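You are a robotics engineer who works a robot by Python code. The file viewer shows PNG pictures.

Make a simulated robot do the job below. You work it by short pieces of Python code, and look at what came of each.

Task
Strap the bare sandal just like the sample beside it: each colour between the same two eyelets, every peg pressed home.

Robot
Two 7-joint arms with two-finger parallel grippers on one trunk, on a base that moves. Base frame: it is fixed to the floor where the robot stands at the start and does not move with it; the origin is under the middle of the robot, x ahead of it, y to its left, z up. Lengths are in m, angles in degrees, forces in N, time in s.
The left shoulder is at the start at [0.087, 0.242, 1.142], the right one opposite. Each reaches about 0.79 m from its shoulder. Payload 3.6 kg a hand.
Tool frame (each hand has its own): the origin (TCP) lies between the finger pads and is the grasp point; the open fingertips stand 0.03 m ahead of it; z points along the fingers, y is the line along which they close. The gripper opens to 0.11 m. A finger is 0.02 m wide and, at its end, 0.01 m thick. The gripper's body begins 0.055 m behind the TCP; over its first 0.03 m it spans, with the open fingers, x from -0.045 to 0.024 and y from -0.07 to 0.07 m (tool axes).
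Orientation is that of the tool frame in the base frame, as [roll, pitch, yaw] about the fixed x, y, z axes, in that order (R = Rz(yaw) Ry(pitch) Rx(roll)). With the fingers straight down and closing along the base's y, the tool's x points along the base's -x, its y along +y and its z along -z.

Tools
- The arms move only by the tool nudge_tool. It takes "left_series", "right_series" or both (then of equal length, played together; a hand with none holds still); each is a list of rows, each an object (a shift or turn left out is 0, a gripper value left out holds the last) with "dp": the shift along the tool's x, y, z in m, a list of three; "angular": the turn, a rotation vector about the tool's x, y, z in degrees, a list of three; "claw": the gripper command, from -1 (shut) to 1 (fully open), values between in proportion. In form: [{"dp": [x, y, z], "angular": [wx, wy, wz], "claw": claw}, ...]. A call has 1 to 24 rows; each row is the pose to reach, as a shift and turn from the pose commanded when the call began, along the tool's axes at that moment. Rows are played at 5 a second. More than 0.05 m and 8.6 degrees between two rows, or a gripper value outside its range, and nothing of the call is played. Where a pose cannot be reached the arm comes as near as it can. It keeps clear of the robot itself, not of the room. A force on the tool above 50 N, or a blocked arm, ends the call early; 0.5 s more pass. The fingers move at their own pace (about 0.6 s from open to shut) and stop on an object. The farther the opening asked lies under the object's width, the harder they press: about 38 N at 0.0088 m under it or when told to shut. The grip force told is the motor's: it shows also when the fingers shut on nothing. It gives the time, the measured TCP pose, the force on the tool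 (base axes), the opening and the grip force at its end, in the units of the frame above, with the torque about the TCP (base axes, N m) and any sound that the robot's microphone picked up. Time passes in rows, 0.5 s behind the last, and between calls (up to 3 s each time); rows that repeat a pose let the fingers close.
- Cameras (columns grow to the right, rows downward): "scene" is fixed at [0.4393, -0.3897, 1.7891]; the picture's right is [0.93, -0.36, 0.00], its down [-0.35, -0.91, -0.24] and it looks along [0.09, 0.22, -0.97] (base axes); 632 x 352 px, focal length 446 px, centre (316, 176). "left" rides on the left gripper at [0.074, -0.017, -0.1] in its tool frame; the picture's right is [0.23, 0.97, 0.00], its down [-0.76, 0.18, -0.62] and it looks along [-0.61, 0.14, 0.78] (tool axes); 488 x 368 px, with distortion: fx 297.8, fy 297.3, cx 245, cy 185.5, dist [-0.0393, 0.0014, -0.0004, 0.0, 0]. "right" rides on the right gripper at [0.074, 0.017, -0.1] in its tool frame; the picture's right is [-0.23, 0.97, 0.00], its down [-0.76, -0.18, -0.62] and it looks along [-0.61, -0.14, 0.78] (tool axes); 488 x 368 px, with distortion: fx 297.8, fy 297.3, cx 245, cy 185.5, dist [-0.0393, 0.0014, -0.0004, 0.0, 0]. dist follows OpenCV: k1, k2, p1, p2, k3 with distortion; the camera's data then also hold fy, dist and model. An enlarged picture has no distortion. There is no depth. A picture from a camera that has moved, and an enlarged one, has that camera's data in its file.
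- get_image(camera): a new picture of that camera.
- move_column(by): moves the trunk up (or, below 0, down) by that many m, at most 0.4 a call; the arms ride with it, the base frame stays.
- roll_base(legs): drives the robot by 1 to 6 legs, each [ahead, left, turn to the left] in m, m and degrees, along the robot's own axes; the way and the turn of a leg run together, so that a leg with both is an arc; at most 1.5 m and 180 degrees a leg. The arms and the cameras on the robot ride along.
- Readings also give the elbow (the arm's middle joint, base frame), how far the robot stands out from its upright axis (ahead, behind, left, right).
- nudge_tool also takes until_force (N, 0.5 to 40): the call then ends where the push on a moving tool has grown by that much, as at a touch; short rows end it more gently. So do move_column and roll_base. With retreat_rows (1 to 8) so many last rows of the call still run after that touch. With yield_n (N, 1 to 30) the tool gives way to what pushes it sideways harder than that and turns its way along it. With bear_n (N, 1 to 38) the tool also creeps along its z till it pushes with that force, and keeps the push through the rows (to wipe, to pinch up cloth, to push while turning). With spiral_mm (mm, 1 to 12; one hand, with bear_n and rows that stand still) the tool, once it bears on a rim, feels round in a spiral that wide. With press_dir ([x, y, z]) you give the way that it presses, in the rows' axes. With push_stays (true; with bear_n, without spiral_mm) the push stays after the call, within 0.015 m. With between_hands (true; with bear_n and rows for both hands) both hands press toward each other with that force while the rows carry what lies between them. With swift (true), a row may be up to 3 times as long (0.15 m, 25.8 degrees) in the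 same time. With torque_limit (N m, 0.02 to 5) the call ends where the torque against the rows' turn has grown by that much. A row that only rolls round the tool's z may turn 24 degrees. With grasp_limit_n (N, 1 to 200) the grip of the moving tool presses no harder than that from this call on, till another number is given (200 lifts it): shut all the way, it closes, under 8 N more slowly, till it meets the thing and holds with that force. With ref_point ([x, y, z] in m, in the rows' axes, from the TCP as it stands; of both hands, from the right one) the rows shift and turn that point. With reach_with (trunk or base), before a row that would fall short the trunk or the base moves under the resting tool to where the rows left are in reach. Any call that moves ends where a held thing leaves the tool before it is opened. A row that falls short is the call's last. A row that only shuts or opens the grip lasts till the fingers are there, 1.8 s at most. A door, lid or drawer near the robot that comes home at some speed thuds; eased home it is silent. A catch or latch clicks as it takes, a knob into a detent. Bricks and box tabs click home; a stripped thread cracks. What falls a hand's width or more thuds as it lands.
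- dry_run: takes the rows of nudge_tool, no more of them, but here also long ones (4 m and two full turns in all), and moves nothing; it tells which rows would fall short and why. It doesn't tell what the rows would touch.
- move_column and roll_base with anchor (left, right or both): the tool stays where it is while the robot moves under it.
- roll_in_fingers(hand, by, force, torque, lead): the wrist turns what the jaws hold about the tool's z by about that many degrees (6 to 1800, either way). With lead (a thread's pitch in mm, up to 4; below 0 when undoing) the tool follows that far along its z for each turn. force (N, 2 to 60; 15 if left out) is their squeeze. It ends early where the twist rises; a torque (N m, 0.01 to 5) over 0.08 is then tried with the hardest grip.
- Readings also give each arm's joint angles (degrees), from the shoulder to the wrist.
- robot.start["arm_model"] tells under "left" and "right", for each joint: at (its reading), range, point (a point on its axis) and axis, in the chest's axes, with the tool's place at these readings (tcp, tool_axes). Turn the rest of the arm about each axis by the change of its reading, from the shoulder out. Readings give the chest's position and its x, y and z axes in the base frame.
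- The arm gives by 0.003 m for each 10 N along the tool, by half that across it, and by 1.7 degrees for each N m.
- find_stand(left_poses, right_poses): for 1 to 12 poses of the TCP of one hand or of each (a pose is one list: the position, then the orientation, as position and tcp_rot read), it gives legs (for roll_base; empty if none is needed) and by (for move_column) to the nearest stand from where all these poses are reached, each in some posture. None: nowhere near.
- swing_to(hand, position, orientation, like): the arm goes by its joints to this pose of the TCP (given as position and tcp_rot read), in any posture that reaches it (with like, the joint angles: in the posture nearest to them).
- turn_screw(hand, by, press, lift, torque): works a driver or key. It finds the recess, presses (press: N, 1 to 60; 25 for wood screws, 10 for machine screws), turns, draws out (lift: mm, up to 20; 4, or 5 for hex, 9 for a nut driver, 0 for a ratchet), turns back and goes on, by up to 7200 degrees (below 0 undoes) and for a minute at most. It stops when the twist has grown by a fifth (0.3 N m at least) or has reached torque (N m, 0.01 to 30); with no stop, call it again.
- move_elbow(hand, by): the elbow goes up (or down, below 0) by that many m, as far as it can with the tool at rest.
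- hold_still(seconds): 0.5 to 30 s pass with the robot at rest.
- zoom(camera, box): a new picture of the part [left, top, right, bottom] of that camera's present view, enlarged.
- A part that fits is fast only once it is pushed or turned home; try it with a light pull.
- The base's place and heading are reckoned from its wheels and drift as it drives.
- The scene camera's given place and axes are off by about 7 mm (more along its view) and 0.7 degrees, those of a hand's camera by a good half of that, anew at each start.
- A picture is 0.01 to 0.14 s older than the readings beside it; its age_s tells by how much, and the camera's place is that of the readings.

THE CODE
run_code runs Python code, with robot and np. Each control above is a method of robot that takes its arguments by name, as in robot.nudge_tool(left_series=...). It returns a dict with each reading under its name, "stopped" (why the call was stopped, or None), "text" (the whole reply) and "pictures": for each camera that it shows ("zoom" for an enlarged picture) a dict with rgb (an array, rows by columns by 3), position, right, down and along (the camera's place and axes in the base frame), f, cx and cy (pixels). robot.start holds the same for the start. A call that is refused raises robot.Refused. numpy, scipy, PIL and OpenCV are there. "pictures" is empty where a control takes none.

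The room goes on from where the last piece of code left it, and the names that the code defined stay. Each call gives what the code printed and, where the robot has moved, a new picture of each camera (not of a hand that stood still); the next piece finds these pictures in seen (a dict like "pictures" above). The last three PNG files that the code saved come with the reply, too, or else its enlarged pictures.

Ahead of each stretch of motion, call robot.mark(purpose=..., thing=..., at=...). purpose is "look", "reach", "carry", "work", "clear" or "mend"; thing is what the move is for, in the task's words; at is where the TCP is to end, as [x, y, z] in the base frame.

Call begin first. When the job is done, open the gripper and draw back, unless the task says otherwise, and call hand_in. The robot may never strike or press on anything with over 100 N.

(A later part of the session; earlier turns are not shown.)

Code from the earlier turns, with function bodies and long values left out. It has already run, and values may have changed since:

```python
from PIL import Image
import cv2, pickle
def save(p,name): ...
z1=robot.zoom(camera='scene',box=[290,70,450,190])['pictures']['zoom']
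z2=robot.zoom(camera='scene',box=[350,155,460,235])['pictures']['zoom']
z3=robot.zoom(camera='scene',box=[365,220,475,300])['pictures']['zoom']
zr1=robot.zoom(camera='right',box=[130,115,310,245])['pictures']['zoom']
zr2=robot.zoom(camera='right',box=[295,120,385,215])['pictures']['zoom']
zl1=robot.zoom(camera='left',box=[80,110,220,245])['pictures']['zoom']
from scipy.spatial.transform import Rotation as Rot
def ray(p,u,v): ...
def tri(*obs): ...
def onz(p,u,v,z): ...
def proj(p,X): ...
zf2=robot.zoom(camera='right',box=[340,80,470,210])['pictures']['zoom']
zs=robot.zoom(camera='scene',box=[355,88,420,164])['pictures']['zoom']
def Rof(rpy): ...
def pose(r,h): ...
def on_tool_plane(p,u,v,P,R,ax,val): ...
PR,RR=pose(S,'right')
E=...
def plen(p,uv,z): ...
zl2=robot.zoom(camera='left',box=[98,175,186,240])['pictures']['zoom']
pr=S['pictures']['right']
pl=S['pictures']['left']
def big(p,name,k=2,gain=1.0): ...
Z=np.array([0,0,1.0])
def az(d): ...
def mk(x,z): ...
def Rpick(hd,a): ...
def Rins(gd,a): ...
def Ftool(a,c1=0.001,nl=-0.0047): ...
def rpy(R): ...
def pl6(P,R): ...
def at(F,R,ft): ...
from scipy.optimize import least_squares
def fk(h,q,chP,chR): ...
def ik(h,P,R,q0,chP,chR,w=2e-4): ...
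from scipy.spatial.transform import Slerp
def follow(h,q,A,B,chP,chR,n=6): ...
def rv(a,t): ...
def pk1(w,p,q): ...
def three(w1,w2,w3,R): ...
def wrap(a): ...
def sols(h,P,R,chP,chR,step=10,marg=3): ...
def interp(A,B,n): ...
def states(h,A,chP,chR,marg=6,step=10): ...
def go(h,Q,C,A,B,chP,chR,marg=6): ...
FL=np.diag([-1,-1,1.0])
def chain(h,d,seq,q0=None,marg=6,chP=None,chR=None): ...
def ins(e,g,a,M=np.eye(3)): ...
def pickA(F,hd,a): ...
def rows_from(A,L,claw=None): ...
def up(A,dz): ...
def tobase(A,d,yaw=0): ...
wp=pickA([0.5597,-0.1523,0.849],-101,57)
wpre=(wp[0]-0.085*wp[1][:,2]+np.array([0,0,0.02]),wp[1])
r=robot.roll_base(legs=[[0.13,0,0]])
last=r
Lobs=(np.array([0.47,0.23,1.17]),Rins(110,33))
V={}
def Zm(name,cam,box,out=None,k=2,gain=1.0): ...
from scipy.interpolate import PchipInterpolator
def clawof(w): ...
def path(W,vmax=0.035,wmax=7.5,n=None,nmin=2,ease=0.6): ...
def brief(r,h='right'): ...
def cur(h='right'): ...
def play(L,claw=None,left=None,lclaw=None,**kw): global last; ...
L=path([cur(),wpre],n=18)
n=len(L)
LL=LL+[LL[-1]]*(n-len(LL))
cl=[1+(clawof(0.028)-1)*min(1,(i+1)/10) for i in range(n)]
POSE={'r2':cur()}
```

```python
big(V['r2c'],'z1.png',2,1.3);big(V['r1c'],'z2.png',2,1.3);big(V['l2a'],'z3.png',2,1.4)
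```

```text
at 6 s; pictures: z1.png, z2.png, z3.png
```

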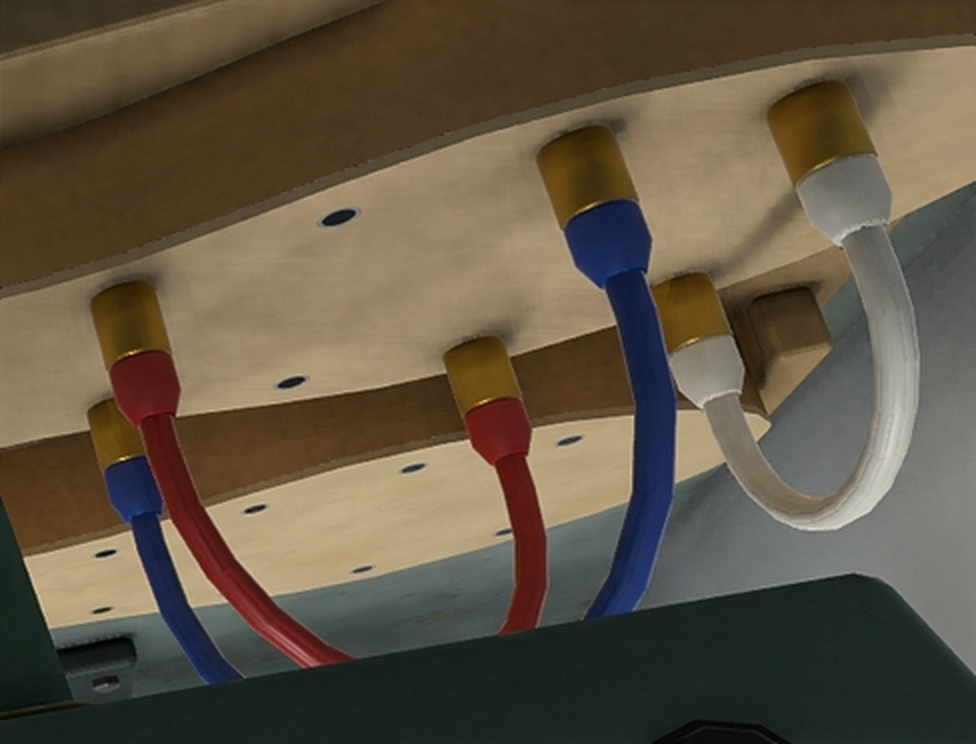

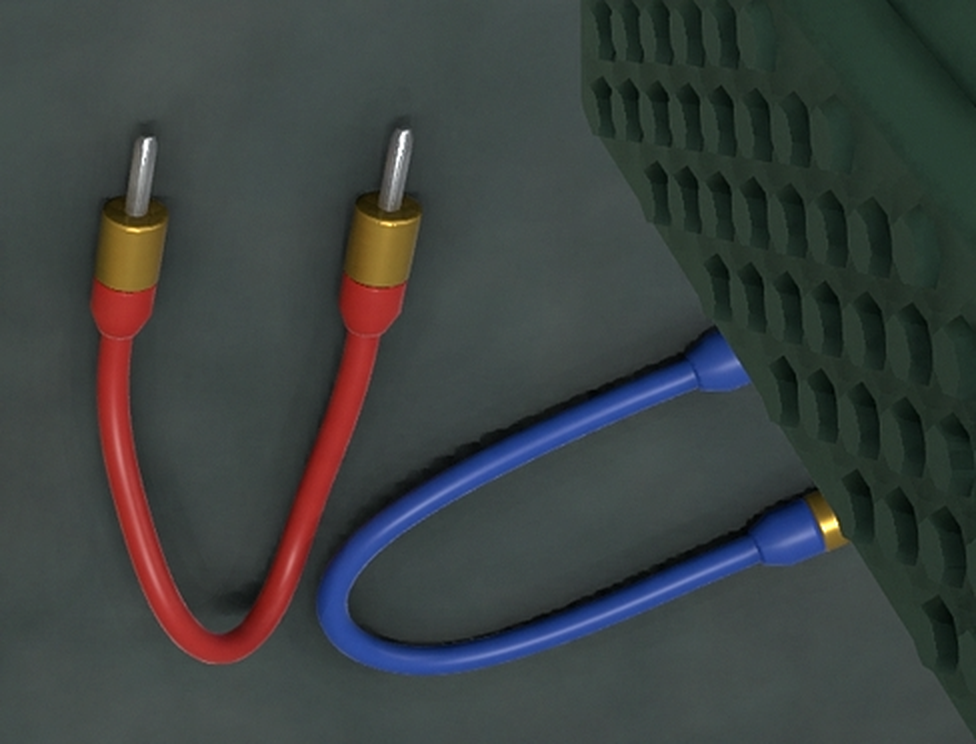

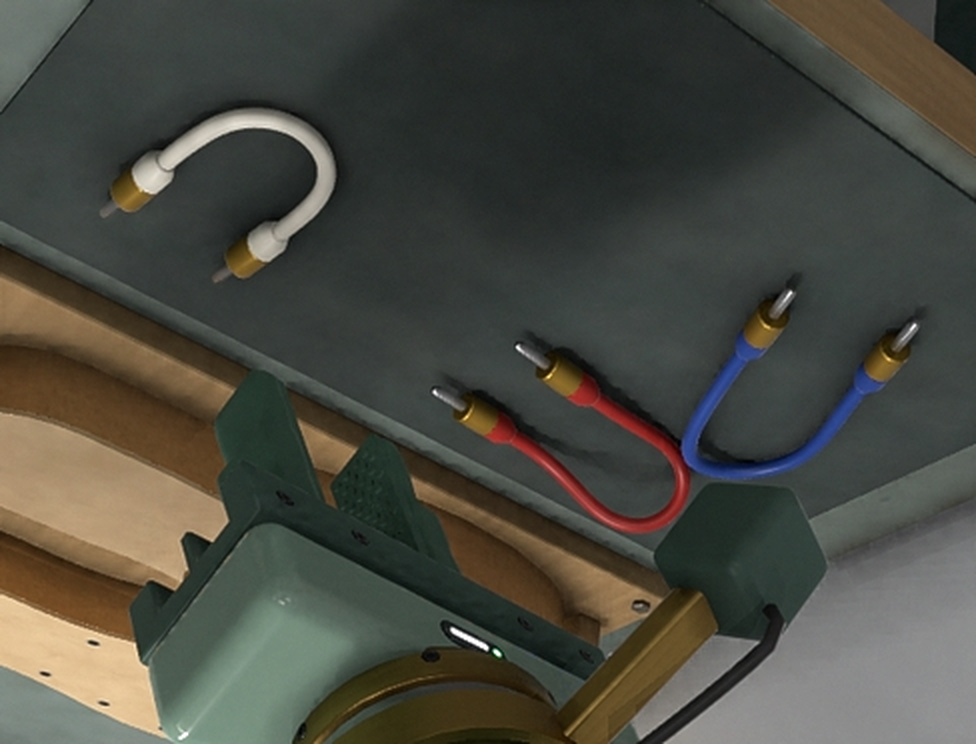

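```python
V.update(dict(z1=z1,z2=z2,z3=z3,zs=zs,zr1=zr1,zr2=zr2,zl1=zl1,zl2=zl2,zf2=zf2,r0=pr))
CAMOF={}
def camof(v):
    if v in('z1','z2','z3','zs') or v.startswith('s'): return 'scene'
    return 'right' if v.startswith(('r','zr','zf2')) else 'left'
START=('zr1','zr2','zl1','zl2')
OBS=[]
def ob(v,k,sig=0.7,**pts):
    for n,(u,w) in pts.items(): OBS.append((v,n,u/k,w/k,sig))
ob('z3',1,**E);ob('z2',1,sL2=(231,121),sR2=(273,253))
ob('zr1',1,L1=(196,268),R1=(128,274.5),L2=(219.5,300),R2=(128.5,308))
ob('r1a',2,L1=(247,204),L2=(314.5,301.5),L3=(361.5,394.5),L4=(373.5,482.5),R3=(104,420.5),R4=(166,502.5),sL2=(826,247),sR2=(580,273.5))
ob('r2c',2,sL2=(339,217),sR2=(291,382.5),L1=(105.5,553.5),L2=(256,509),L3=(413,468),L4=(568.5,440.5),R1=(102,610),R3=(363,569))
ob('z1',1,1.0,wA=(143,297),wB=(196.5,287));ob('zs',1,1.0,rA=(198.5,240),rB=(214,319.5),bA=(226,62),bB=(291,16))
ob('zr2',1,1.0,wA=(167,66),wB=(157,147),rA=(240,283),rB=(159,285))
ob('zl2',2,1.0,rA=(416,155),rB=(162,77),bA=(878,442),bB=(919,598))
ob('r1b',2,1.0,wA=(177,237),wB=(149,576));ob('l1a',2,1.0,wA=(178,124),wB=(131,490))
ob('r1c',2,1.0,rA=(404,132),rB=(149,139));ob('r2b',2,1.0,rA=(271,177),rB=(159,684))
ob('r2a',2,2.0,wA=(274,579),wB=(758,459));ob('l2a',2,1.0,wA=(104,214),wB=(216,279),rA=(518,346),rB=(435,391),bA=(791,292),bB=(915,325))
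# finger corners: view, tool pose, opening, sx, sy, u, v
FOBS=[('r2f',POSE['r2'],0.028,1,-1,277/2,174/2,1.5),('r2f',POSE['r2'],0.028,1,1,649/2,93/2,1.5),('r2f',POSE['r2'],0.028,-1,-1,345/2,368/2,2.5),
('zf2',(PR,RR),0.11,1,1,92,48,1.5),('zf2',(PR,RR),0.11,-1,1,92,140,2.5),('r0',(PR,RR),0.11,1,-1,139.5,143,0.8),('r0',(PR,RR),0.11,-1,-1,153.5,171,1.0)]
CAL={c:np.zeros(6) for c in('scene','right','left')};PTS={}
def corr(p,c,dv=None):
    M=Rot.from_matrix(np.column_stack([p['right'],p['down'],p['along']])).as_matrix();pos=p['position']+M@c[:3];M=M@Rot.from_rotvec(c[3:]).as_matrix()
    if dv is not None: Rd=Rot.from_rotvec(dv[3:]).as_matrix();pos=Rd@pos+dv[:3];M=Rd@M
    q=dict(p);q.update(position=pos,right=M[:,0],down=M[:,1],along=M[:,2]);return q
def C(v): return corr(V[v],CAL[camof(v)])
def bundle(show=True):
    global FING
    names=sorted({o[1] for o in OBS});names=[n for n in names if sum(o[1]==n for o in OBS)>1]
    for n in names:
        if n not in PTS: PTS[n]=tri(*[(V[o[0]],o[2],o[3]) for o in OBS if o[1]==n])[0]
    ob_=[o for o in OBS if o[1] in names];views=sorted({o[0] for o in ob_})
    grp=lambda v:(v[:-1] if v[-1].isalpha() and v[0] in'rl' else ('r0' if v.startswith('zr') else 'l0' if v.startswith('zl') else None))
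    gs=sorted({grp(v) for v in views if grp(v)})
    def unpack(x):
        cal={c:x[6*i:6*i+6] for i,c in enumerate(('scene','right','left'))};dv=x[18:24];fg=x[24:27]
        jit={g:x[27+6*i:33+6*i] for i,g in enumerate(gs)};k=27+6*len(gs)
        return cal,dv,fg,jit,{n:x[k+3*i:k+3+3*i] for i,n in enumerate(names)}
    def f(x,det=False):
        cal,dv,fg,jit,pts=unpack(x);cs={}
        for v in views:
            p=corr(V[v],cal[camof(v)],dv if v in START else None)
            cs[v]=corr(p,jit[grp(v)]) if grp(v) else p
        r=[(proj(cs[v],pts[n])-(u,w))/s for v,n,u,w,s in ob_]
        for v,(P,R),wd,sx,sy,u,w,s in FOBS:
            r.append((proj(corr(V[v],cal['right']),P+R@np.array([sx*fg[0],sy*(wd/2+fg[1]),fg[2]]))-(u,w))/s)
        if det: return r
        r+=[cal['scene']/np.array([.007,.007,.012,.012,.012,.012]),cal['right']/np.array([.003]*3+[.007]*3),cal['left']/np.array([.003]*3+[.007]*3),dv/np.array([.005,.005,.001,.002,.002,.01]),(fg-[.009,.0004,.03])/np.array([.001,.0005,.0005])]
        r+=[j/np.array([.0004]*3+[.0012]*3) for j in jit.values()]
        return np.concatenate(r)
    x0=np.r_[CAL['scene'],CAL['right'],CAL['left'],np.zeros(6),.009,.0004,.03,np.zeros(6*len(gs)),np.concatenate([PTS[n] for n in names])]
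    s=least_squares(f,x0,x_scale=1e-3,loss='soft_l1',f_scale=2,max_nfev=25);cal,dv,fg,jit,pts=unpack(s.x);CAL.update(cal);PTS.update(pts);FING=fg
    sd=np.sqrt(np.diag(np.linalg.inv(s.jac.T@s.jac)))
    if show:
        for i,c in enumerate(cal): print(c,cal[c][:3]*1e3,np.degrees(cal[c][3:]),'sd',(sd[6*i:6*i+3]*1e3).round(1))
        print('odo',dv,'finger',fg,'cost',s.cost)
        print({g:(j[:3]*1e3).round(1).tolist()+np.degrees(j[3:]).round(2).tolist() for g,j in jit.items()})
        for n in names: print(n,pts[n],end='; ')
        r=f(s.x,True);print('\nbad',[(o[:2] if i<len(ob_) else o[3:5],e.round(1)) for i,(o,e) in enumerate(zip(ob_+FOBS,r)) if np.abs(e).max()>2])
bundle()
```

```text
scene [2.4454 3.3402 7.6114] [0.1846 0.0196 0.0265] sd [5.  4.7 3.2]
right [-0.8077  4.3004 -5.8774] [0.1423 0.2433 0.284 ] sd [0.5 0.5 1.3]
left [-1.4799 -0.6587  3.8532] [-0.1817 -0.2646 -0.1139] sd [2.1 1.9 1.7]
odo [ 0.0041  0.0008  0.0001  0.0005 -0.0011 -0.0035] finger [0.0093 0.0012 0.0301] cost 59.183331248158744
{'l0': [0.0, 0.1, 0.1, -0.03, 0.0, -0.0], 'l1': [-0.0, -0.1, -0.0, 0.03, -0.01, 0.01], 'l2': [-0.0, -0.0, 0.0, -0.0, -0.0, -0.01], 'r0': [-0.0, -0.1, -0.1, -0.0, 0.01, -0.0], 'r1': [0.0, -0.1, -0.0, 0.04, -0.0, 0.0], 'r2': [0.2, 0.0, -0.1, -0.01, 0.04, 0.0]}
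L1 [ 0.6038 -0.3893  0.8869]; L2 [ 0.6367 -0.3833  0.8868]; L3 [ 0.6689 -0.3814  0.8868]; L4 [ 0.7001 -0.3888  0.8867]; R1 [ 0.5986 -0.4363  0.8867]; R2 [ 0.6294 -0.4478  0.8868]; R3 [ 0.661  -0.4546  0.8867]; R4 [ 0.6937 -0.45    0.8863]; bA [ 0.6958 -0.0575  0.8564]; bB [ 0.7346 -0.0468  0.8557]; rA [ 0.6488 -0.1362  0.8553]; rB [ 0.6401 -0.175   0.8565]; sL2 [ 0.6515 -0.2476  0.8867]; sR2 [ 0.6444 -0.3121  0.8868]; wA [ 0.5194 -0.1622  0.8559]; wB [ 0.5589 -0.1691  0.8558]; 
bad [((1, -1), array([2.7, 1.5])), ((1, 1), array([4.7, 0.6])), ((1, 1), array([-3.5, -1.7])), ((1, -1), array([-9.2, -1.4])), ((-1, -1), array([-6.4, -1.1]))]
at 6 s; pictures: none, as the robot has not moved
```

```python
def camM(p): return Rot.from_matrix(np.column_stack([p['right'],p['down'],p['along']])).as_matrix()
for nm,p,A in (('r0',pr,(PR,RR)),('r1',V['r1'],pose(r if False else {'right_position':[0.4644,-0.2484,1.1793],'right_tcp_rot':[180,0,-180]},'right')),('r2',V['r2'],POSE['r2'])):
    print(nm,p['position'],A[1].T@(p['position']-A[0]),(A[1].T@camM(p)).T.round(4).tolist())
print(V['r1']['position']-pr['position'],V['l1']['position']-pl['position'])
print(V['r2']['position'],V['r2a']['position'],V['r2f']['position'],V['r2c']['position'])
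print('cmd',wpre[1].T@(V['r2']['position']-wpre[0]))
g=robot.get_image(camera='right');print({k:v for k,v in g.items() if k not in('pictures',)},g['pictures']['right']['position'])
```

```text
r0 [ 0.2579 -0.2281  1.276 ] [ 0.0718  0.0193 -0.0988] [[-0.2264, 0.974, 0.0011], [-0.7623, -0.1764, -0.6228], [-0.6064, -0.1418, 0.7824]]
r1 [ 0.3922 -0.2296  1.2778] [ 0.0722  0.0188 -0.0985] [[-0.227, 0.9739, 0.0009], [-0.7627, -0.1772, -0.6221], [-0.6057, -0.1419, 0.783]]
r2 [0.6129 0.0304 1.0097] [ 0.0742  0.0163 -0.101 ] [[-0.2283, 0.9736, -0.0017], [-0.7619, -0.1797, -0.6223], [-0.6062, -0.1407, 0.7828]]
[ 0.1343 -0.0015  0.0018] [ 0.1365 -0.001   0.    ]
[0.6129 0.0304 1.0097] [0.6129 0.0304 1.0097] [0.6129 0.0304 1.0097] [0.6129 0.0304 1.0097]
cmd [ 0.0748  0.0174 -0.1005]
{'stopped': None, 'text': 'taken', 'taken': ''} [0.6129 0.0304 1.0097]
at 6 s; pictures: none, as the robot has not moved
```

```python
Mn=Rot.from_matrix(np.column_stack([[-0.2272,0.9738,0.0],[-0.7623,-0.1778,-0.6224],[-0.6061,-0.1414,0.7827]])).as_matrix();Tn=np.array([0.074,0.017,-0.1])
def toolof(p):
    R=camM(p)@Mn.T;return p['position']-R@Tn,R
FOBS=[(o[0],toolof(V[o[0]]))+o[2:] for o in FOBS]
import inspect
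JIT=[.001]*3+[.0015]*3
def bundle(show=True):
    global FING,JG
    names=sorted({o[1] for o in OBS});names=[n for n in names if sum(o[1]==n for o in OBS)>1]
    for n in names:
        if n not in PTS: PTS[n]=tri(*[(V[o[0]],o[2],o[3]) for o in OBS if o[1]==n])[0]
    ob_=[o for o in OBS if o[1] in names];views=sorted({o[0] for o in ob_})
    gs=sorted({grp(v) for v in views if grp(v)})
    def unpack(x):
        cal={c:x[6*i:6*i+6] for i,c in enumerate(('scene','right','left'))};dv=x[18:24];fg=x[24:27]
        jit={g:x[27+6*i:33+6*i] for i,g in enumerate(gs)};k=27+6*len(gs)
        return cal,dv,fg,jit,{n:x[k+3*i:k+3+3*i] for i,n in enumerate(names)}
    def f(x,det=False):
        cal,dv,fg,jit,pts=unpack(x);cs={}
        for v in views:
            p=corr(V[v],cal[camof(v)],dv if v in START else None)
            cs[v]=corr(p,jit[grp(v)]) if grp(v) else p
        r=[(proj(cs[v],pts[n])-(u,w))/s for v,n,u,w,s in ob_]
        for v,(P,R),wd,sx,sy,u,w,s in FOBS:
            r.append((proj(corr(V[v],cal['right']),P+R@np.array([sx*fg[0],sy*(wd/2+fg[1]),fg[2]]))-(u,w))/s)
        if det: return r
        r+=[cal['scene']/np.array([.007,.007,.012,.012,.012,.012]),cal['right']/np.array([.003]*3+[.007]*3),cal['left']/np.array([.003]*3+[.007]*3),dv/np.array([.005,.005,.001,.002,.002,.01]),(fg-[.009,.0004,.03])/np.array([.001,.0005,.0005])]
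        r+=[j/np.array(JIT) for j in jit.values()]
        return np.concatenate(r)
    x0=np.r_[CAL['scene'],CAL['right'],CAL['left'],np.zeros(6),.009,.0004,.03,np.zeros(6*len(gs)),np.concatenate([PTS[n] for n in names])]
    s=least_squares(f,x0,x_scale=1e-3,loss='soft_l1',f_scale=2,max_nfev=25);cal,dv,fg,jit,pts=unpack(s.x);CAL.update(cal);PTS.update(pts);FING=fg;JG=jit
    sd=np.sqrt(np.diag(np.linalg.inv(s.jac.T@s.jac)))
    if show:
        for i,c in enumerate(cal): print(c,cal[c][:3]*1e3,np.degrees(cal[c][3:]),'sd',(sd[6*i:6*i+3]*1e3).round(1))
        print('odo',dv,'finger',fg,'cost',s.cost)
        print({g:(j[:3]*1e3).round(1).tolist()+np.degrees(j[3:]).round(2).tolist() for g,j in jit.items()})
        for n in names: print(n,pts[n],end='; ')
        r=f(s.x,True);print('\nbad',[(o[:2] if i<len(ob_) else o[3:5],e.round(1)) for i,(o,e) in enumerate(zip(ob_+FOBS,r)) if np.abs(e).max()>2])
def grp(v): return (v[:-1] if v[-1].isalpha() and v[0] in'rl' else ('r0' if v.startswith('zr') else 'l0' if v.startswith('zl') else None))
def CJ(v):
    p=C(v);return corr(p,JG[grp(v)]) if grp(v) in JG else p
bundle()
```

```text
scene [2.2679 2.78   5.8314] [0.197  0.0404 0.1224] sd [5.  4.7 3.2]
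right [-0.4778  5.0707 -6.9543] [0.112  0.2005 0.4013] sd [0.4 0.6 0.9]
left [-1.4903  0.3927  3.4336] [-0.2167 -0.2668 -0.0115] sd [2.3 2.  1.9]
odo [ 0.0037  0.0005  0.0001  0.0004 -0.001  -0.0027] finger [0.0093 0.0009 0.0301] cost 17.111948891057914
{'l0': [-0.1, 0.5, 0.4, -0.04, -0.01, 0.01], 'l1': [-0.1, -0.3, -0.1, 0.01, -0.01, 0.01], 'l2': [0.1, -0.1, 0.1, 0.01, 0.0, -0.02], 'r0': [-0.1, -0.3, -0.4, -0.01, 0.02, -0.0], 'r1': [0.2, -0.2, -0.3, 0.03, -0.01, -0.02], 'r2': [0.4, 0.0, -0.1, 0.0, 0.01, -0.01]}
L1 [ 0.6038 -0.3893  0.8882]; L2 [ 0.6367 -0.3833  0.8881]; L3 [ 0.669  -0.3815  0.8881]; L4 [ 0.7002 -0.3888  0.8881]; R1 [ 0.5986 -0.4363  0.888 ]; R2 [ 0.6294 -0.4477  0.888 ]; R3 [ 0.6609 -0.4546  0.888 ]; R4 [ 0.6937 -0.4501  0.8876]; bA [ 0.6965 -0.0574  0.8576]; bB [ 0.7353 -0.0467  0.857 ]; rA [ 0.6493 -0.136   0.8565]; rB [ 0.6406 -0.1747  0.8577]; sL2 [ 0.6518 -0.2475  0.888 ]; sR2 [ 0.6446 -0.312   0.888 ]; wA [ 0.5198 -0.1617  0.8569]; wB [ 0.5593 -0.1688  0.8568]; 
bad []
at 6 s; pictures: none, as the robot has not moved
```

```python
DIM=dict(Rc=0.0055,Lc=0.012,Rb=0.0053,Lb=0.018,Lt=0.022,Rt=0.0031,Rp=0.0018,Lp=0.014)
def basis(d):
    a=np.cross(d,[0.3,0.5,0.81]);a/=np.linalg.norm(a);return a,np.cross(d,a)
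TH=np.linspace(0,2*np.pi,361)
def ring(F,d,s,r):
    a,b=basis(d);return F+s*d+r*(np.outer(np.cos(TH),a)+np.outer(np.sin(TH),b))
def pegres(p,F,d,feats,D,k=2):
    out=[]
    for kind,uvs in feats.items():
        for u,v in uvs:
            o,rd=ray(p,u/k,v/k)
            if kind in('cs','bs','ps','ax'):
                n=np.cross(rd,d);n/=np.linalg.norm(n);e=(F-o)@n
                out.append(e if kind=='ax' else abs(e)-D[{'cs':'Rc','bs':'Rb','ps':'Rp'}[kind]])
            elif kind=='tip':
                X=F+d*(D['Lp']-0.0012)-o;out.append(np.linalg.norm(X-rd*(X@rd))-0.0014)
            else:
                s,r={'r0':(-0.0003,D['Rc']),'r1':(-D['Lc'],D['Rc']-0.0001),'r2':(-D['Lb'],D['Rb']),'r3':(-D['Lt'],D['Rt'])}[kind]
                X=ring(F,d,s,r)-o;Y=X-np.outer(X@rd,rd);i=np.linalg.norm(Y,axis=1).argmin();t=Y[(i+1)%360]-Y[(i-1)%360];n=np.cross(t,rd);n/=np.linalg.norm(n)
                c=F+s*d-o;n*=np.sign(n@(X[i]-c));out.append(Y[i]@n)
    return np.array(out)
def fitpeg(views,F0,d0,prior=None,dims=()):
    d0=np.array(d0,float);d0/=np.linalg.norm(d0);a,b=basis(d0)
    def un(x):
        d=d0+x[3]*a+x[4]*b;D=dict(DIM);D.update({k:DIM[k]+x[5+i] for i,k in enumerate(dims)});return F0+x[:3],d/np.linalg.norm(d),D
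    def f(x):
        F,d,D=un(x);r=[pegres(p,F,d,ft,D)/sg for p,ft,sg in views]+[x[:3]/0.02,x[3:5]/0.5,x[5:]/0.001]
        if prior: r.append(np.atleast_1d(prior(F,d)))
        return np.concatenate(r)
    s=least_squares(f,np.zeros(5+len(dims)),x_scale=np.r_[[1e-3]*3,[.03]*2,[1e-3]*len(dims)],loss='soft_l1',diff_step=None)
    F,d,D=un(s.x);sd=np.sqrt(np.diag(np.linalg.inv(s.jac.T@s.jac)))
    print('F',F,'d',d,'az %.1f el %.1f'%(np.degrees(np.arctan2(d[1],d[0])),np.degrees(np.arcsin(d[2]))),'sd mm',(sd[:3]*1e3).round(2),'deg',np.degrees(sd[3:5]).round(1),'rms',[round(float(np.sqrt(np.mean(pegres(p,F,d,ft,D)**2))*1e3),2) for p,ft,sg in views],{k:round(D[k]*1e3,2) for k in dims})
    return F,d,D
def overlay(p,pegs,out,k=2,gain=1.3,pts=()):
    a=np.clip(p['rgb'].astype(float)*gain,0,255).astype(np.uint8);a=cv2.resize(a,None,fx=k,fy=k,interpolation=cv2.INTER_CUBIC);D=DIM
    for F,d in pegs:
        for s,r in((D['Lp'],0.001),(D['Lp']-0.0015,D['Rp']),(0,D['Rc']),(-D['Lc'],D['Rc']),(-D['Lb'],D['Rb']),(-D['Lt'],D['Rt'])):
            cv2.polylines(a,[np.array([proj(p,X)*k for X in ring(F,d,s,r)[::10]]).round().astype(np.int32)],True,(0,255,0),1,cv2.LINE_AA)
    for X in pts: cv2.drawMarker(a,tuple(int(round(c)) for c in proj(p,X)*k),(255,0,255),cv2.MARKER_CROSS,14,1)
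    Image.fromarray(a).save(out)
f_r2a=dict(cs=[(633,292),(664,376),(765,240),(789,325)],r1=[(690,301),(735,281),(650,293)],r0=[(712,408),(760,392),(680,398)],ps=[(727,425),(769,418)],tip=[(760,471)],r3=[(657,190)])
f_r1b=dict(cs=[(280,523),(345,521),(280,610),(345,607)],bs=[(385,519),(380,604)],r1=[(364,565)],r0=[(250,568)],tip=[(148,576)],r3=[(441,558)],ps=[(200,558),(200,587)])
f_l1a=dict(cs=[(290,503),(350,530),(270,594),(330,617)],r1=[(349,578)],tip=[(128,489)],r3=[(444,615)],ps=[(190,499),(180,523)])
FwB,dwB,D=fitpeg([(CJ('r2a'),f_r2a,1e-4),(CJ('r1b'),f_r1b,2e-4),(CJ('l1a'),f_l1a,3e-4)],PTS['wB']-0.0135*az(-101),az(-101),dims=('Rc','Lc','Rb','Lt','Rp','Lp'))
DIM.update(D)
overlay(CJ('r2a'),[(FwB,dwB)],'z1.png');overlay(CJ('r1b'),[(FwB,dwB)],'z2.png')
```

```text
F [ 0.5616 -0.1558  0.8568] d [-0.1695 -0.9855  0.0012] az -99.8 el 0.1 sd mm [0.05 0.15 0.12] deg [0.3 0.5] rms [0.07, 0.24, 0.17] {'Rc': np.float64(5.04), 'Lc': np.float64(12.18), 'Rb': np.float64(5.01), 'Lt': np.float64(21.52), 'Rp': np.float64(1.61), 'Lp': np.float64(13.39)}
at 6 s; pictures: z1.png, z2.png
```

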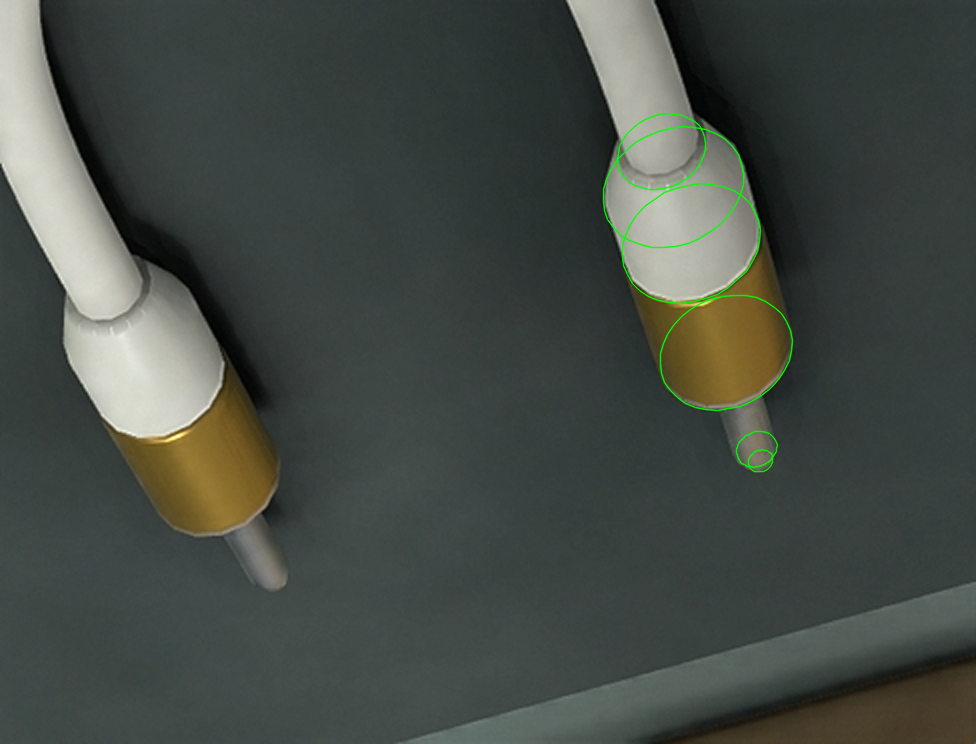

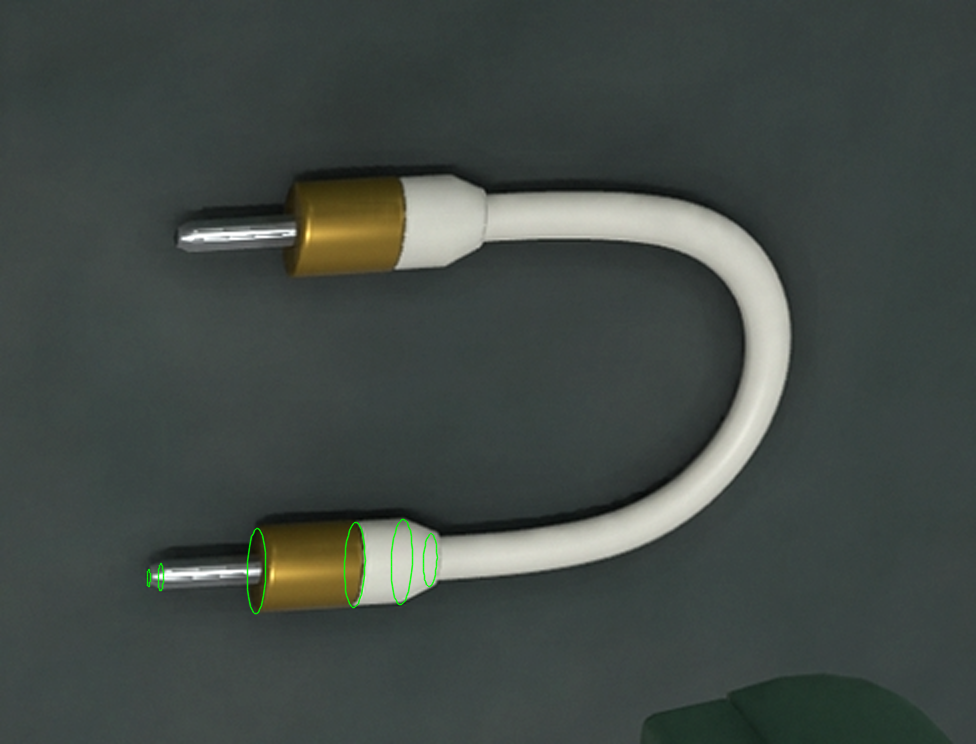

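```python
def camtool():
    c=CAL['right'];return Tn+Mn@c[:3],Mn@Rot.from_rotvec(c[3:]).as_matrix()
def toolC(p):
    t,M=camtool();R=camM(p)@M.T;return p['position']-R@t,R
def intool(v):
    t,M=camtool();q=dict(V[v]);q.update(position=t,right=M[:,0],down=M[:,1],along=M[:,2]);return q
def playfrom(A,L,claw=None,**kw):
    global last
    last=robot.nudge_tool(right_series=rows_from(A,L,claw),**kw);brief(last);return last
def graspA(F,hd,a,c1=0.0007,nl=-0.0045):
    P,R=at(F,Rpick(hd,a),Ftool(a,c1,nl));return P,R@FL
A=toolC(CJ('r2a'));print(A[0],rpy(A[1]))
G=graspA(FwB,-99.8,57);print(G[0])
L=path([A,(G[0]-0.025*G[1][:,2]+0.008*Z,G[1]),up(G,0.005)],vmax=0.018)
playfrom(A,L+[L[-1]]);print(len(L))
```

```text
[ 0.5744 -0.0809  0.9664] [179.8604  33.1154  78.9383]
[ 0.566  -0.1307  0.8829]
t 8.1 stopped None | right [0.564, -0.1309, 0.8867] [179.9, 33.1, 80.2] F [-0.6, 0.4, 0.1] T [-0.05, 0.01, -0.01] w 0.028 g 0.1 q [102.3, 15.5, -108.6, 101.2, -137.8, 132.4, -43.0] el [0.5311, -0.2997, 1.1373]
  > right joints allow a turn about the tool's z of: [230.0, -140.0]
6
at 8 s; pictures: scene, right
```

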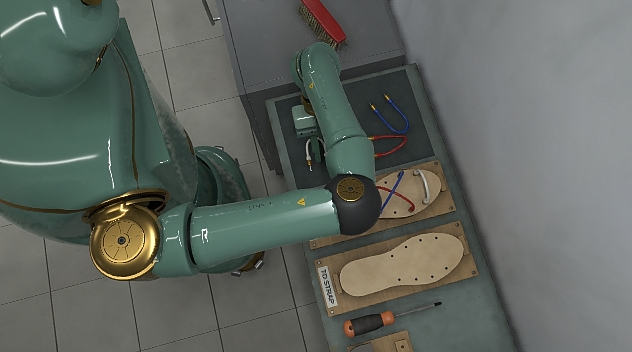

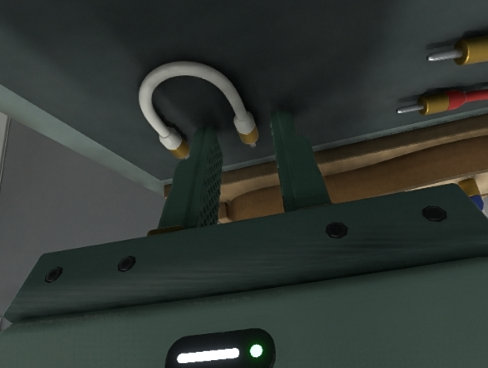

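```python
V['r3']=seen['right'];V['l3']=seen['left']
Zm('r3a','right',[195,85,305,168]);overlay(C('r3a'),[(FwB,dwB)],'z1.png',gain=1.5)
Zm('l3a','left',[165,50,265,125],'z2.png',2,1.5)
Zm('r3b','right',[120,85,230,168],'z3.png',2,1.5)
```

```text
at 8 s; pictures: z1.png, z2.png, z3.png
```

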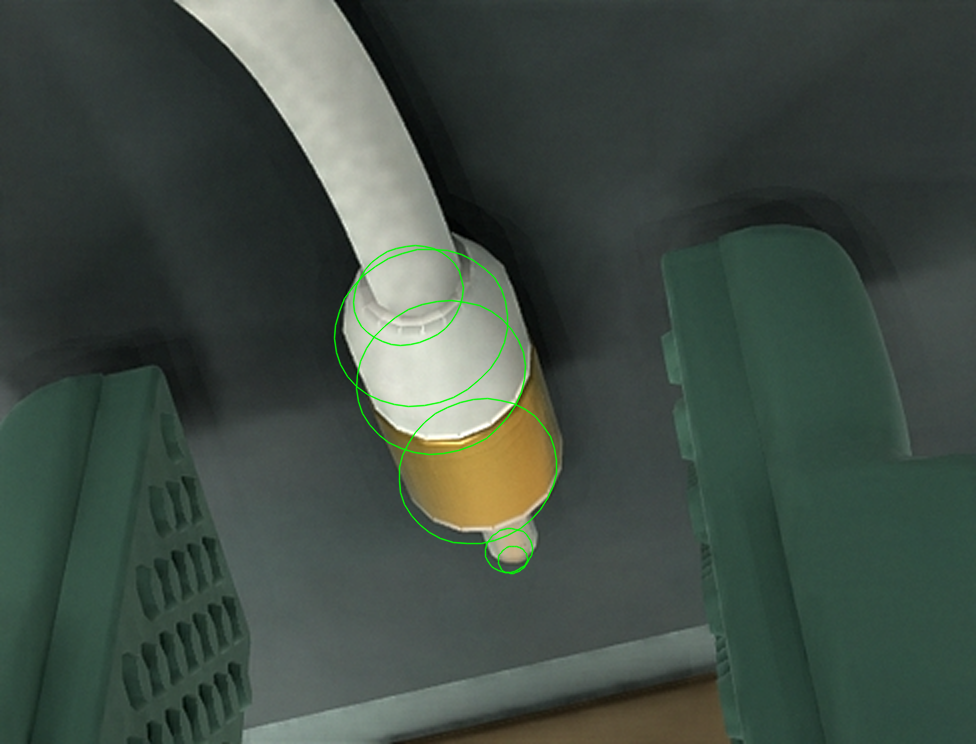

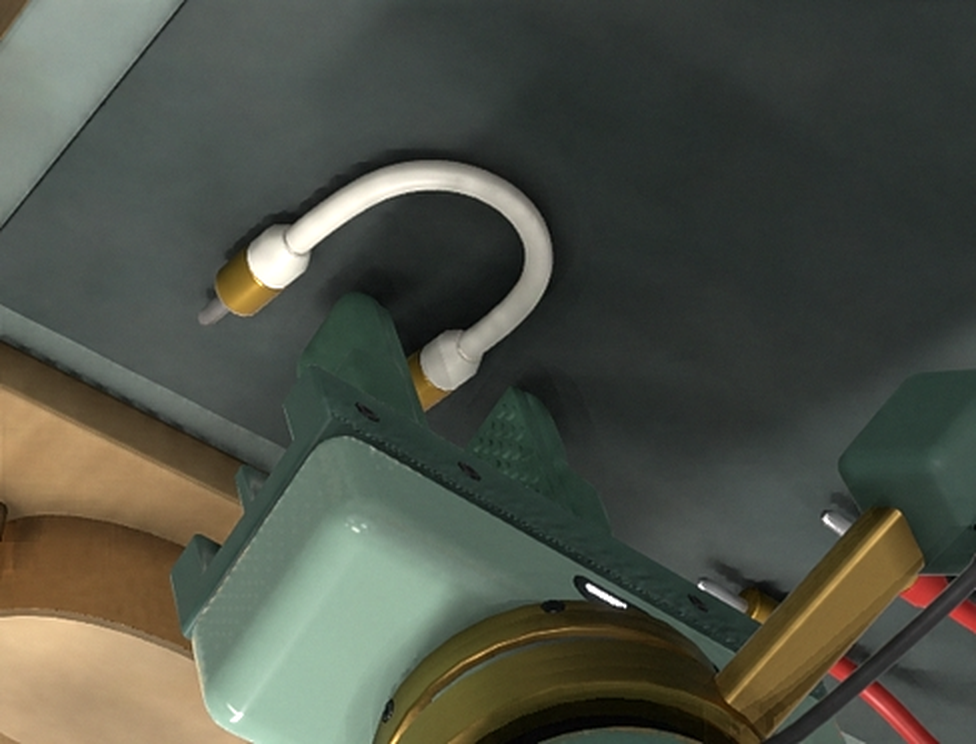

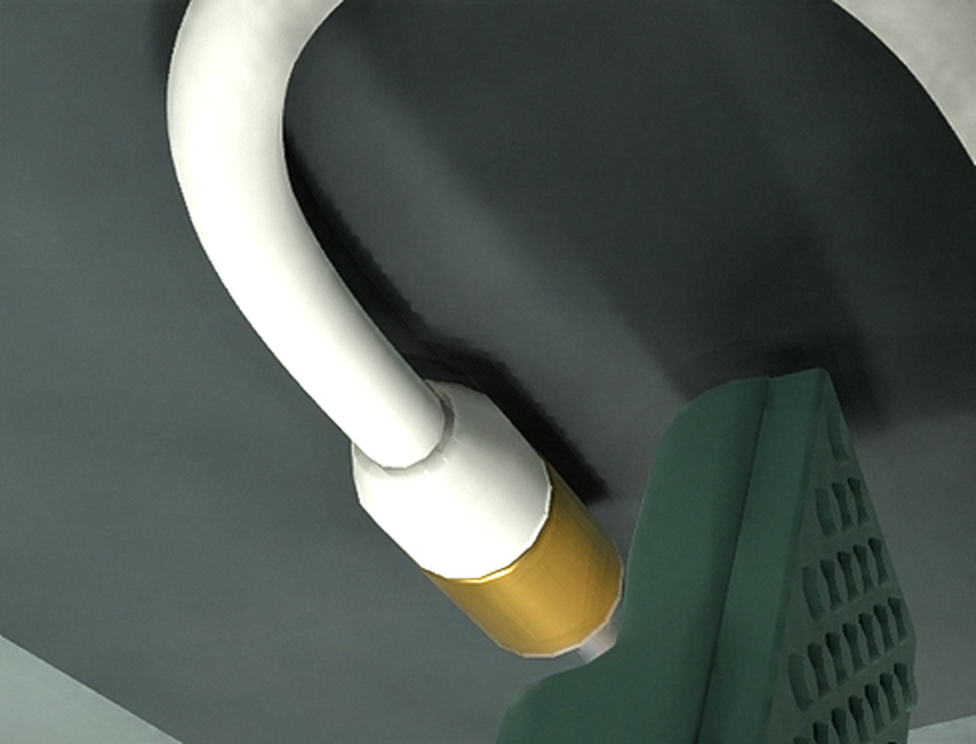

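```python
Zm('r3c','right',[385,35,488,125],'z1.png',2,1.5)
f_r3a=dict(cs=[(383,432),(405,487),(538,360),(560,435)],r1=[(445,439),(495,421),(400,430),(522,385)],r0=[(480,531),(440,524),(530,509)],tip=[(516,563)],r3=[(410,333)])
DIM.update(Rc=0.005,Rb=0.005,Lc=0.012,Lb=0.0175,Lt=0.0217,Rp=0.00165,Lp=0.0136)
F3,d3,_=fitpeg([(C('r3a'),f_r3a,1e-4)],FwB,dwB,prior=lambda F,d:np.r_[(F-FwB)/0.001,d[2]/0.005])
A=toolC(C('r3a'));print(A[0],rpy(A[1]),F3-FwB)
G=graspA(F3,-100,57);print(G[0]-A[0])
```

```text
F [ 0.5623 -0.155   0.8566] d [-0.1743 -0.9847 -0.    ] az -100.0 el -0.0 sd mm [0.29 0.95 0.51] deg [0.7 0.3] rms [0.11] {}
[ 0.5651 -0.1303  0.8854] [179.9154  33.1102  80.151 ] [ 0.0006  0.0008 -0.0003]
[ 0.0015  0.0004 -0.0028]
at 8 s; pictures: z1.png
```

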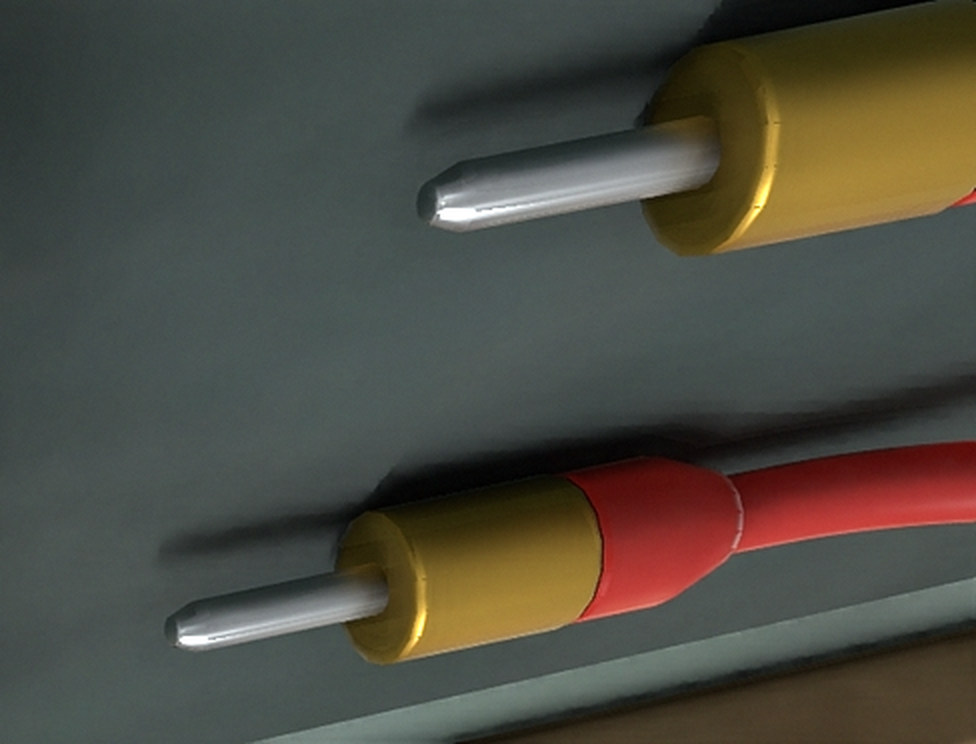

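```python
ob('r3c',2,2.0,rA=(426,203),rB=(171,631));ob('r3a',2,2.5,wB=(514,549))
playfrom(A,[G,G,G,G],[clawof(0.022),-1,-1,-1])
V['r4']=robot.get_image(camera='right')['pictures']['right']
Zm('r4a','right',[195,95,305,178]);overlay(C('r4a'),[(F3,d3)],'z1.png',gain=1.5)
Zm('r4c','right',[385,35,488,125],'z2.png',2,1.5)
print(toolC(C('r4a'))[0]-A[0])
```

```text
t 9.2 stopped None | right [0.5666, -0.1318, 0.8845] [-179.4, 33.1, 80.5] F [0.5, -0.3, -0.5] T [0.01, -0.02, -0.01] w 0.0089 g 38.4 q [102.1, 15.5, -108.7, 100.3, -137.5, 132.0, -43.7] el [0.5295, -0.2987, 1.1352]
  > right joints allow a turn about the tool's z of: [230.0, -140.0]
[ 0.0027  0.0005 -0.0032]
at 9 s; pictures: scene, right, z1.png, z2.png
```

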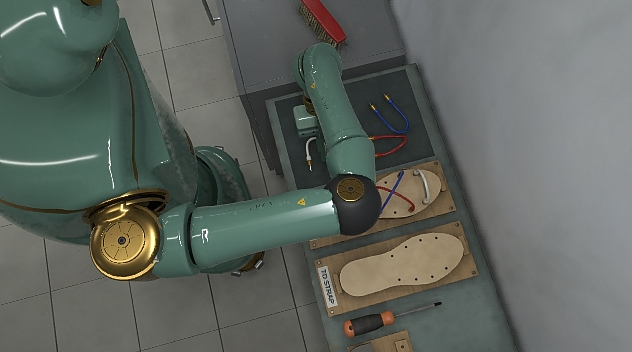

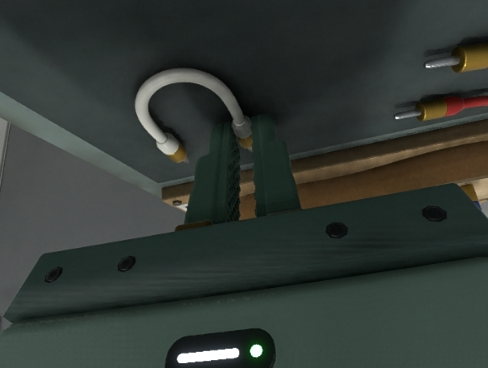

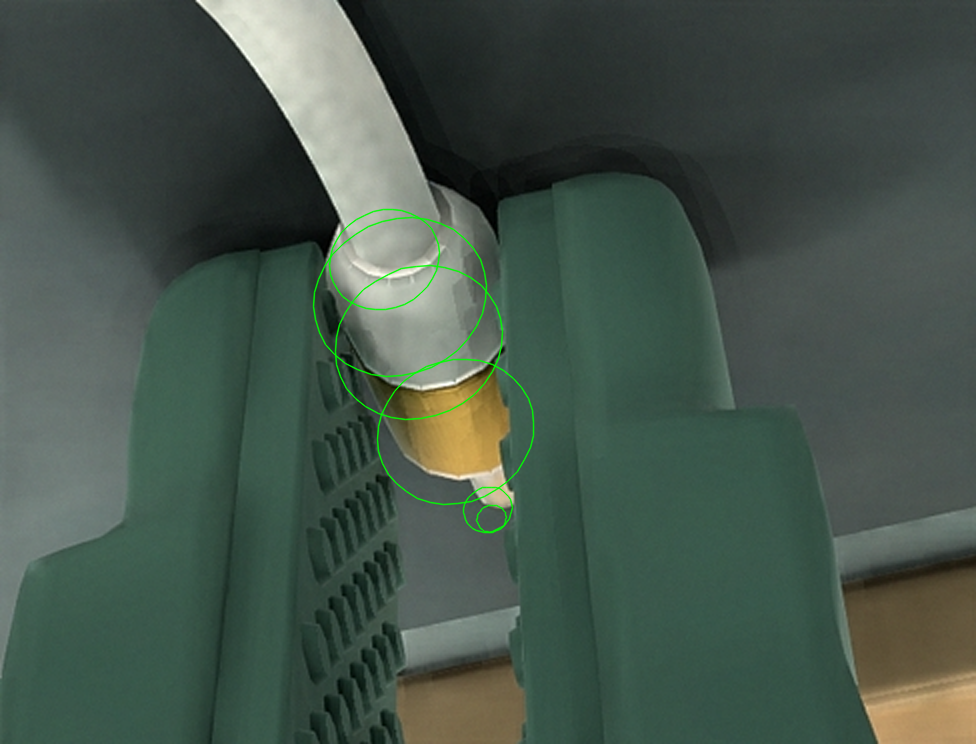

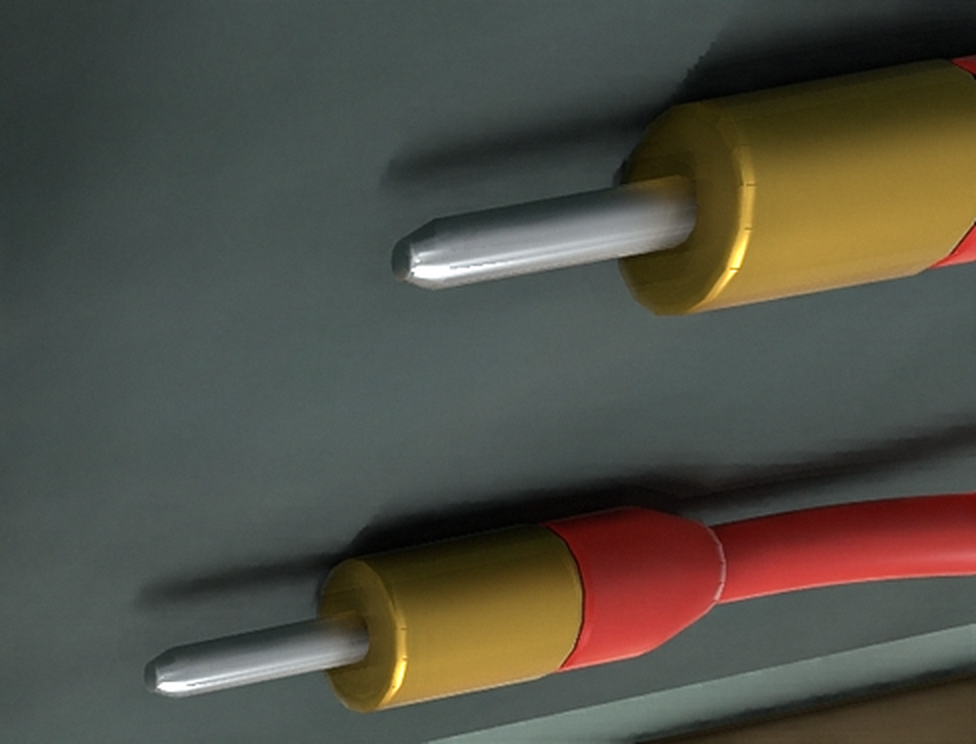

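```python
ob('r4c',2,2.0,rA=(401,260),rB=(152,677))
FOBS+=[('r4a',toolof(V['r4a']),0.0089,1,-1,318/2,243/2,1.5),('r4a',toolof(V['r4a']),0.0089,1,1,498/2,199/2,1.5),('r3a',toolof(V['r3a']),0.028,1,-1,158/2,366/2,1.5),('r3a',toolof(V['r3a']),0.028,1,1,662/2,254/2,1.5),('r3a',toolof(V['r3a']),0.028,-1,-1,250/2,638/2,2.5)]
bundle()
def pdir(a): return np.array([-np.sin(np.radians(a)),0,np.cos(np.radians(a))])
def report(F,d):
    a=np.degrees(np.arctan2(-d[0],d[2]));n=np.array([-d[2],0,d[0]]);n/=np.linalg.norm(n)
    c1=np.array([0.0097,0,0.03])-F;c2=np.array([-0.0097,0,0.03])-F
    print('a %.1f  side tilt %.1f | +x corner h %.1f n %.1f | -x corner h %.1f n %.1f'%(a,np.degrees(np.arcsin(d[1])),c1@d*1e3,c1@n*1e3,c2@d*1e3,c2@n*1e3))
f_r4a=dict(cs=[(378,395),(400,445)],r1=[(425,388),(470,376),(385,379),(498,352)],r0=[(470,478),(430,470)],tip=[(500,507)],r3=[(392,281)],r2=[(470,200),(328,265),(490,228)])
Ft=Ftool(57)*[-1,1,1]
Fh,dh,_=fitpeg([(intool('r4a'),f_r4a,1e-4)],Ft,pdir(57),prior=lambda F,d:np.r_[F[1]/0.0002,d[1]/0.01,(d-pdir(57))[[0,2]]/0.02]);report(Fh,dh)
overlay(intool('r4a'),[(Fh,dh)],'z1.png',gain=1.5,pts=[np.array([sx*FING[0],sy*(0.00445+FING[1]),0.03]) for sx in(1,-1) for sy in(1,-1)])
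A=toolC(CJ('r4a'));print('world',A[0]+A[1]@Fh,FwB)
```

```text
scene [2.6697 2.6644 4.2746] [0.1712 0.0269 0.1157] sd [5.  4.7 2.8]
right [-0.5825  5.1581 -7.0822] [0.1464 0.2096 0.4002] sd [0.4 0.5 0.7]
left [-1.3657  0.5607  3.2114] [-0.1737 -0.2303 -0.0026] sd [2.2 2.  1.8]
odo [ 0.0037  0.0005  0.0001  0.0004 -0.001  -0.0031] finger [0.0095 0.0009 0.0301] cost 20.28862484237405
{'l0': [-0.1, 0.5, 0.4, -0.04, -0.0, 0.01], 'l1': [-0.1, -0.1, -0.0, 0.01, -0.01, 0.01], 'l2': [0.0, -0.3, -0.1, 0.02, 0.0, -0.02], 'r0': [-0.1, -0.3, -0.4, -0.01, 0.02, -0.01], 'r1': [0.0, -0.2, -0.2, 0.02, -0.02, -0.02], 'r2': [0.5, -0.6, -0.2, 0.03, 0.02, -0.02], 'r3': [-0.1, -0.2, -0.1, 0.0, 0.0, 0.0], 'r4': [-0.2, 1.1, 0.2, -0.02, -0.01, 0.01]}
L1 [ 0.6042 -0.3899  0.887 ]; L2 [ 0.6372 -0.3839  0.8869]; L3 [ 0.6696 -0.3821  0.887 ]; L4 [ 0.7009 -0.3895  0.887 ]; R1 [ 0.599  -0.4371  0.8868]; R2 [ 0.6299 -0.4486  0.8868]; R3 [ 0.6615 -0.4555  0.8868]; R4 [ 0.6944 -0.4509  0.8864]; bA [ 0.697  -0.0572  0.8567]; bB [ 0.7359 -0.0465  0.856 ]; rA [ 0.6498 -0.136   0.8555]; rB [ 0.6411 -0.1748  0.8566]; sL2 [ 0.6523 -0.2478  0.887 ]; sR2 [ 0.6451 -0.3124  0.887 ]; wA [ 0.52   -0.1618  0.8559]; wB [ 0.5595 -0.1688  0.8558]; 
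bad []
F [-0.0067  0.      0.0367] d [-0.84    0.0021  0.5426] az 179.9 el 32.9 sd mm [0.59 0.15 1.02] deg [0.4 0.3] rms [0.08] {}
a 57.1  side tilt 0.1 | +x corner h -17.4 n -3.2 | -x corner h -1.1 n 7.3
world [ 0.5629 -0.1554  0.856 ] [ 0.5616 -0.1558  0.8568]
at 9 s; pictures: z1.png
```

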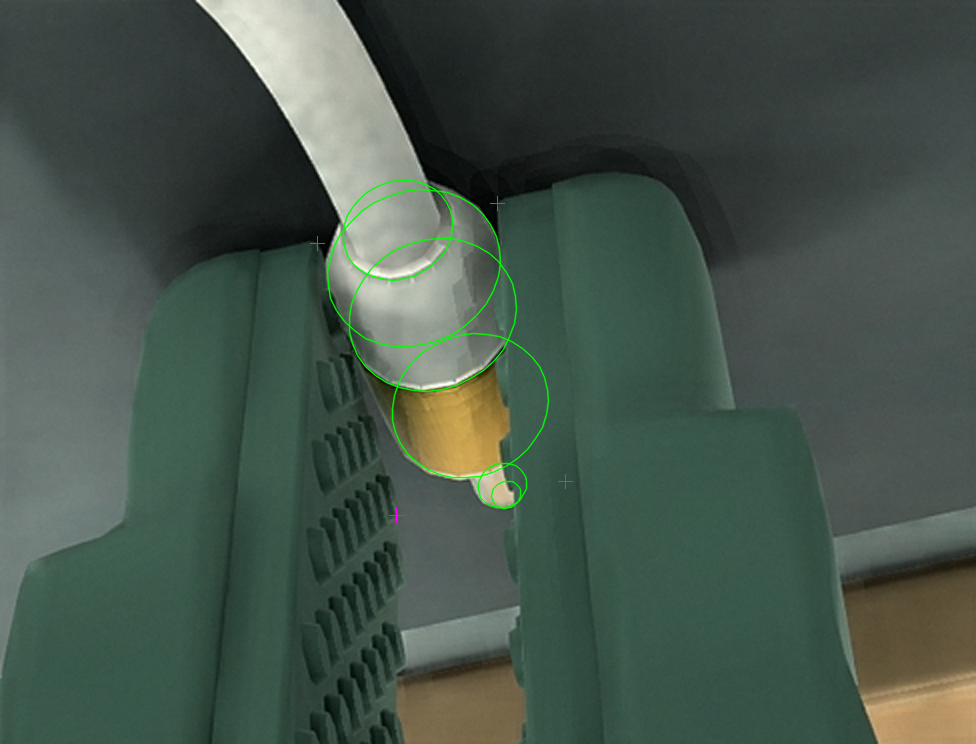

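```python
def Rinsd(g,F,d):
    a=np.degrees(np.arctan2(-d[0],d[2]));return Rins(g,a)@FL
def insP(e,g,F,d,dz=0):
    R=Rinsd(g,F,d);return (np.array(e)+dz*Z-R@F,R)
def slerp(Ra,Rb,t): return Slerp([0,1],Rot.from_matrix([Ra,Rb]))(t).as_matrix()
I=insP(PTS['R4'],-170,Fh,dh)
robot.mark(purpose='carry',thing='white strap, first peg',at=[float(x) for x in I[0]])
M=(np.array([0.575,-0.17,1.04]),slerp(A[1],I[1],0.3))
L=path([A,(A[0]+0.035*Z,slerp(A[1],I[1],0.03)),M],vmax=0.022)
L2=path([M,(np.array([0.62,-0.33,1.08]),slerp(A[1],I[1],0.75)),up(I,0.07)])
print(len(L),len(L2),robot.dry_run(right_series=rows_from(A,L[1::2]+L2[1::2]+[I]))['text'])
playfrom(A,L)
Zm('l5a','left',[120,60,300,195],'z1.png',2,1.5)
```

```text
9 14 every row is in reach
t 11.4 stopped None | right [0.5728, -0.1706, 1.0434] [167.7, 6.5, 59.1] F [0.1, -0.1, -0.9] T [-0.02, -0.01, -0.03] w 0.0089 g 38.0 q [113.1, 37.9, -86.0, 119.1, -135.3, 134.4, -29.3] el [0.4809, -0.4081, 1.1931]
  > right joints allow a turn about the tool's z of: [220.0, -160.0]
at 11 s; pictures: scene, right, z1.png
```

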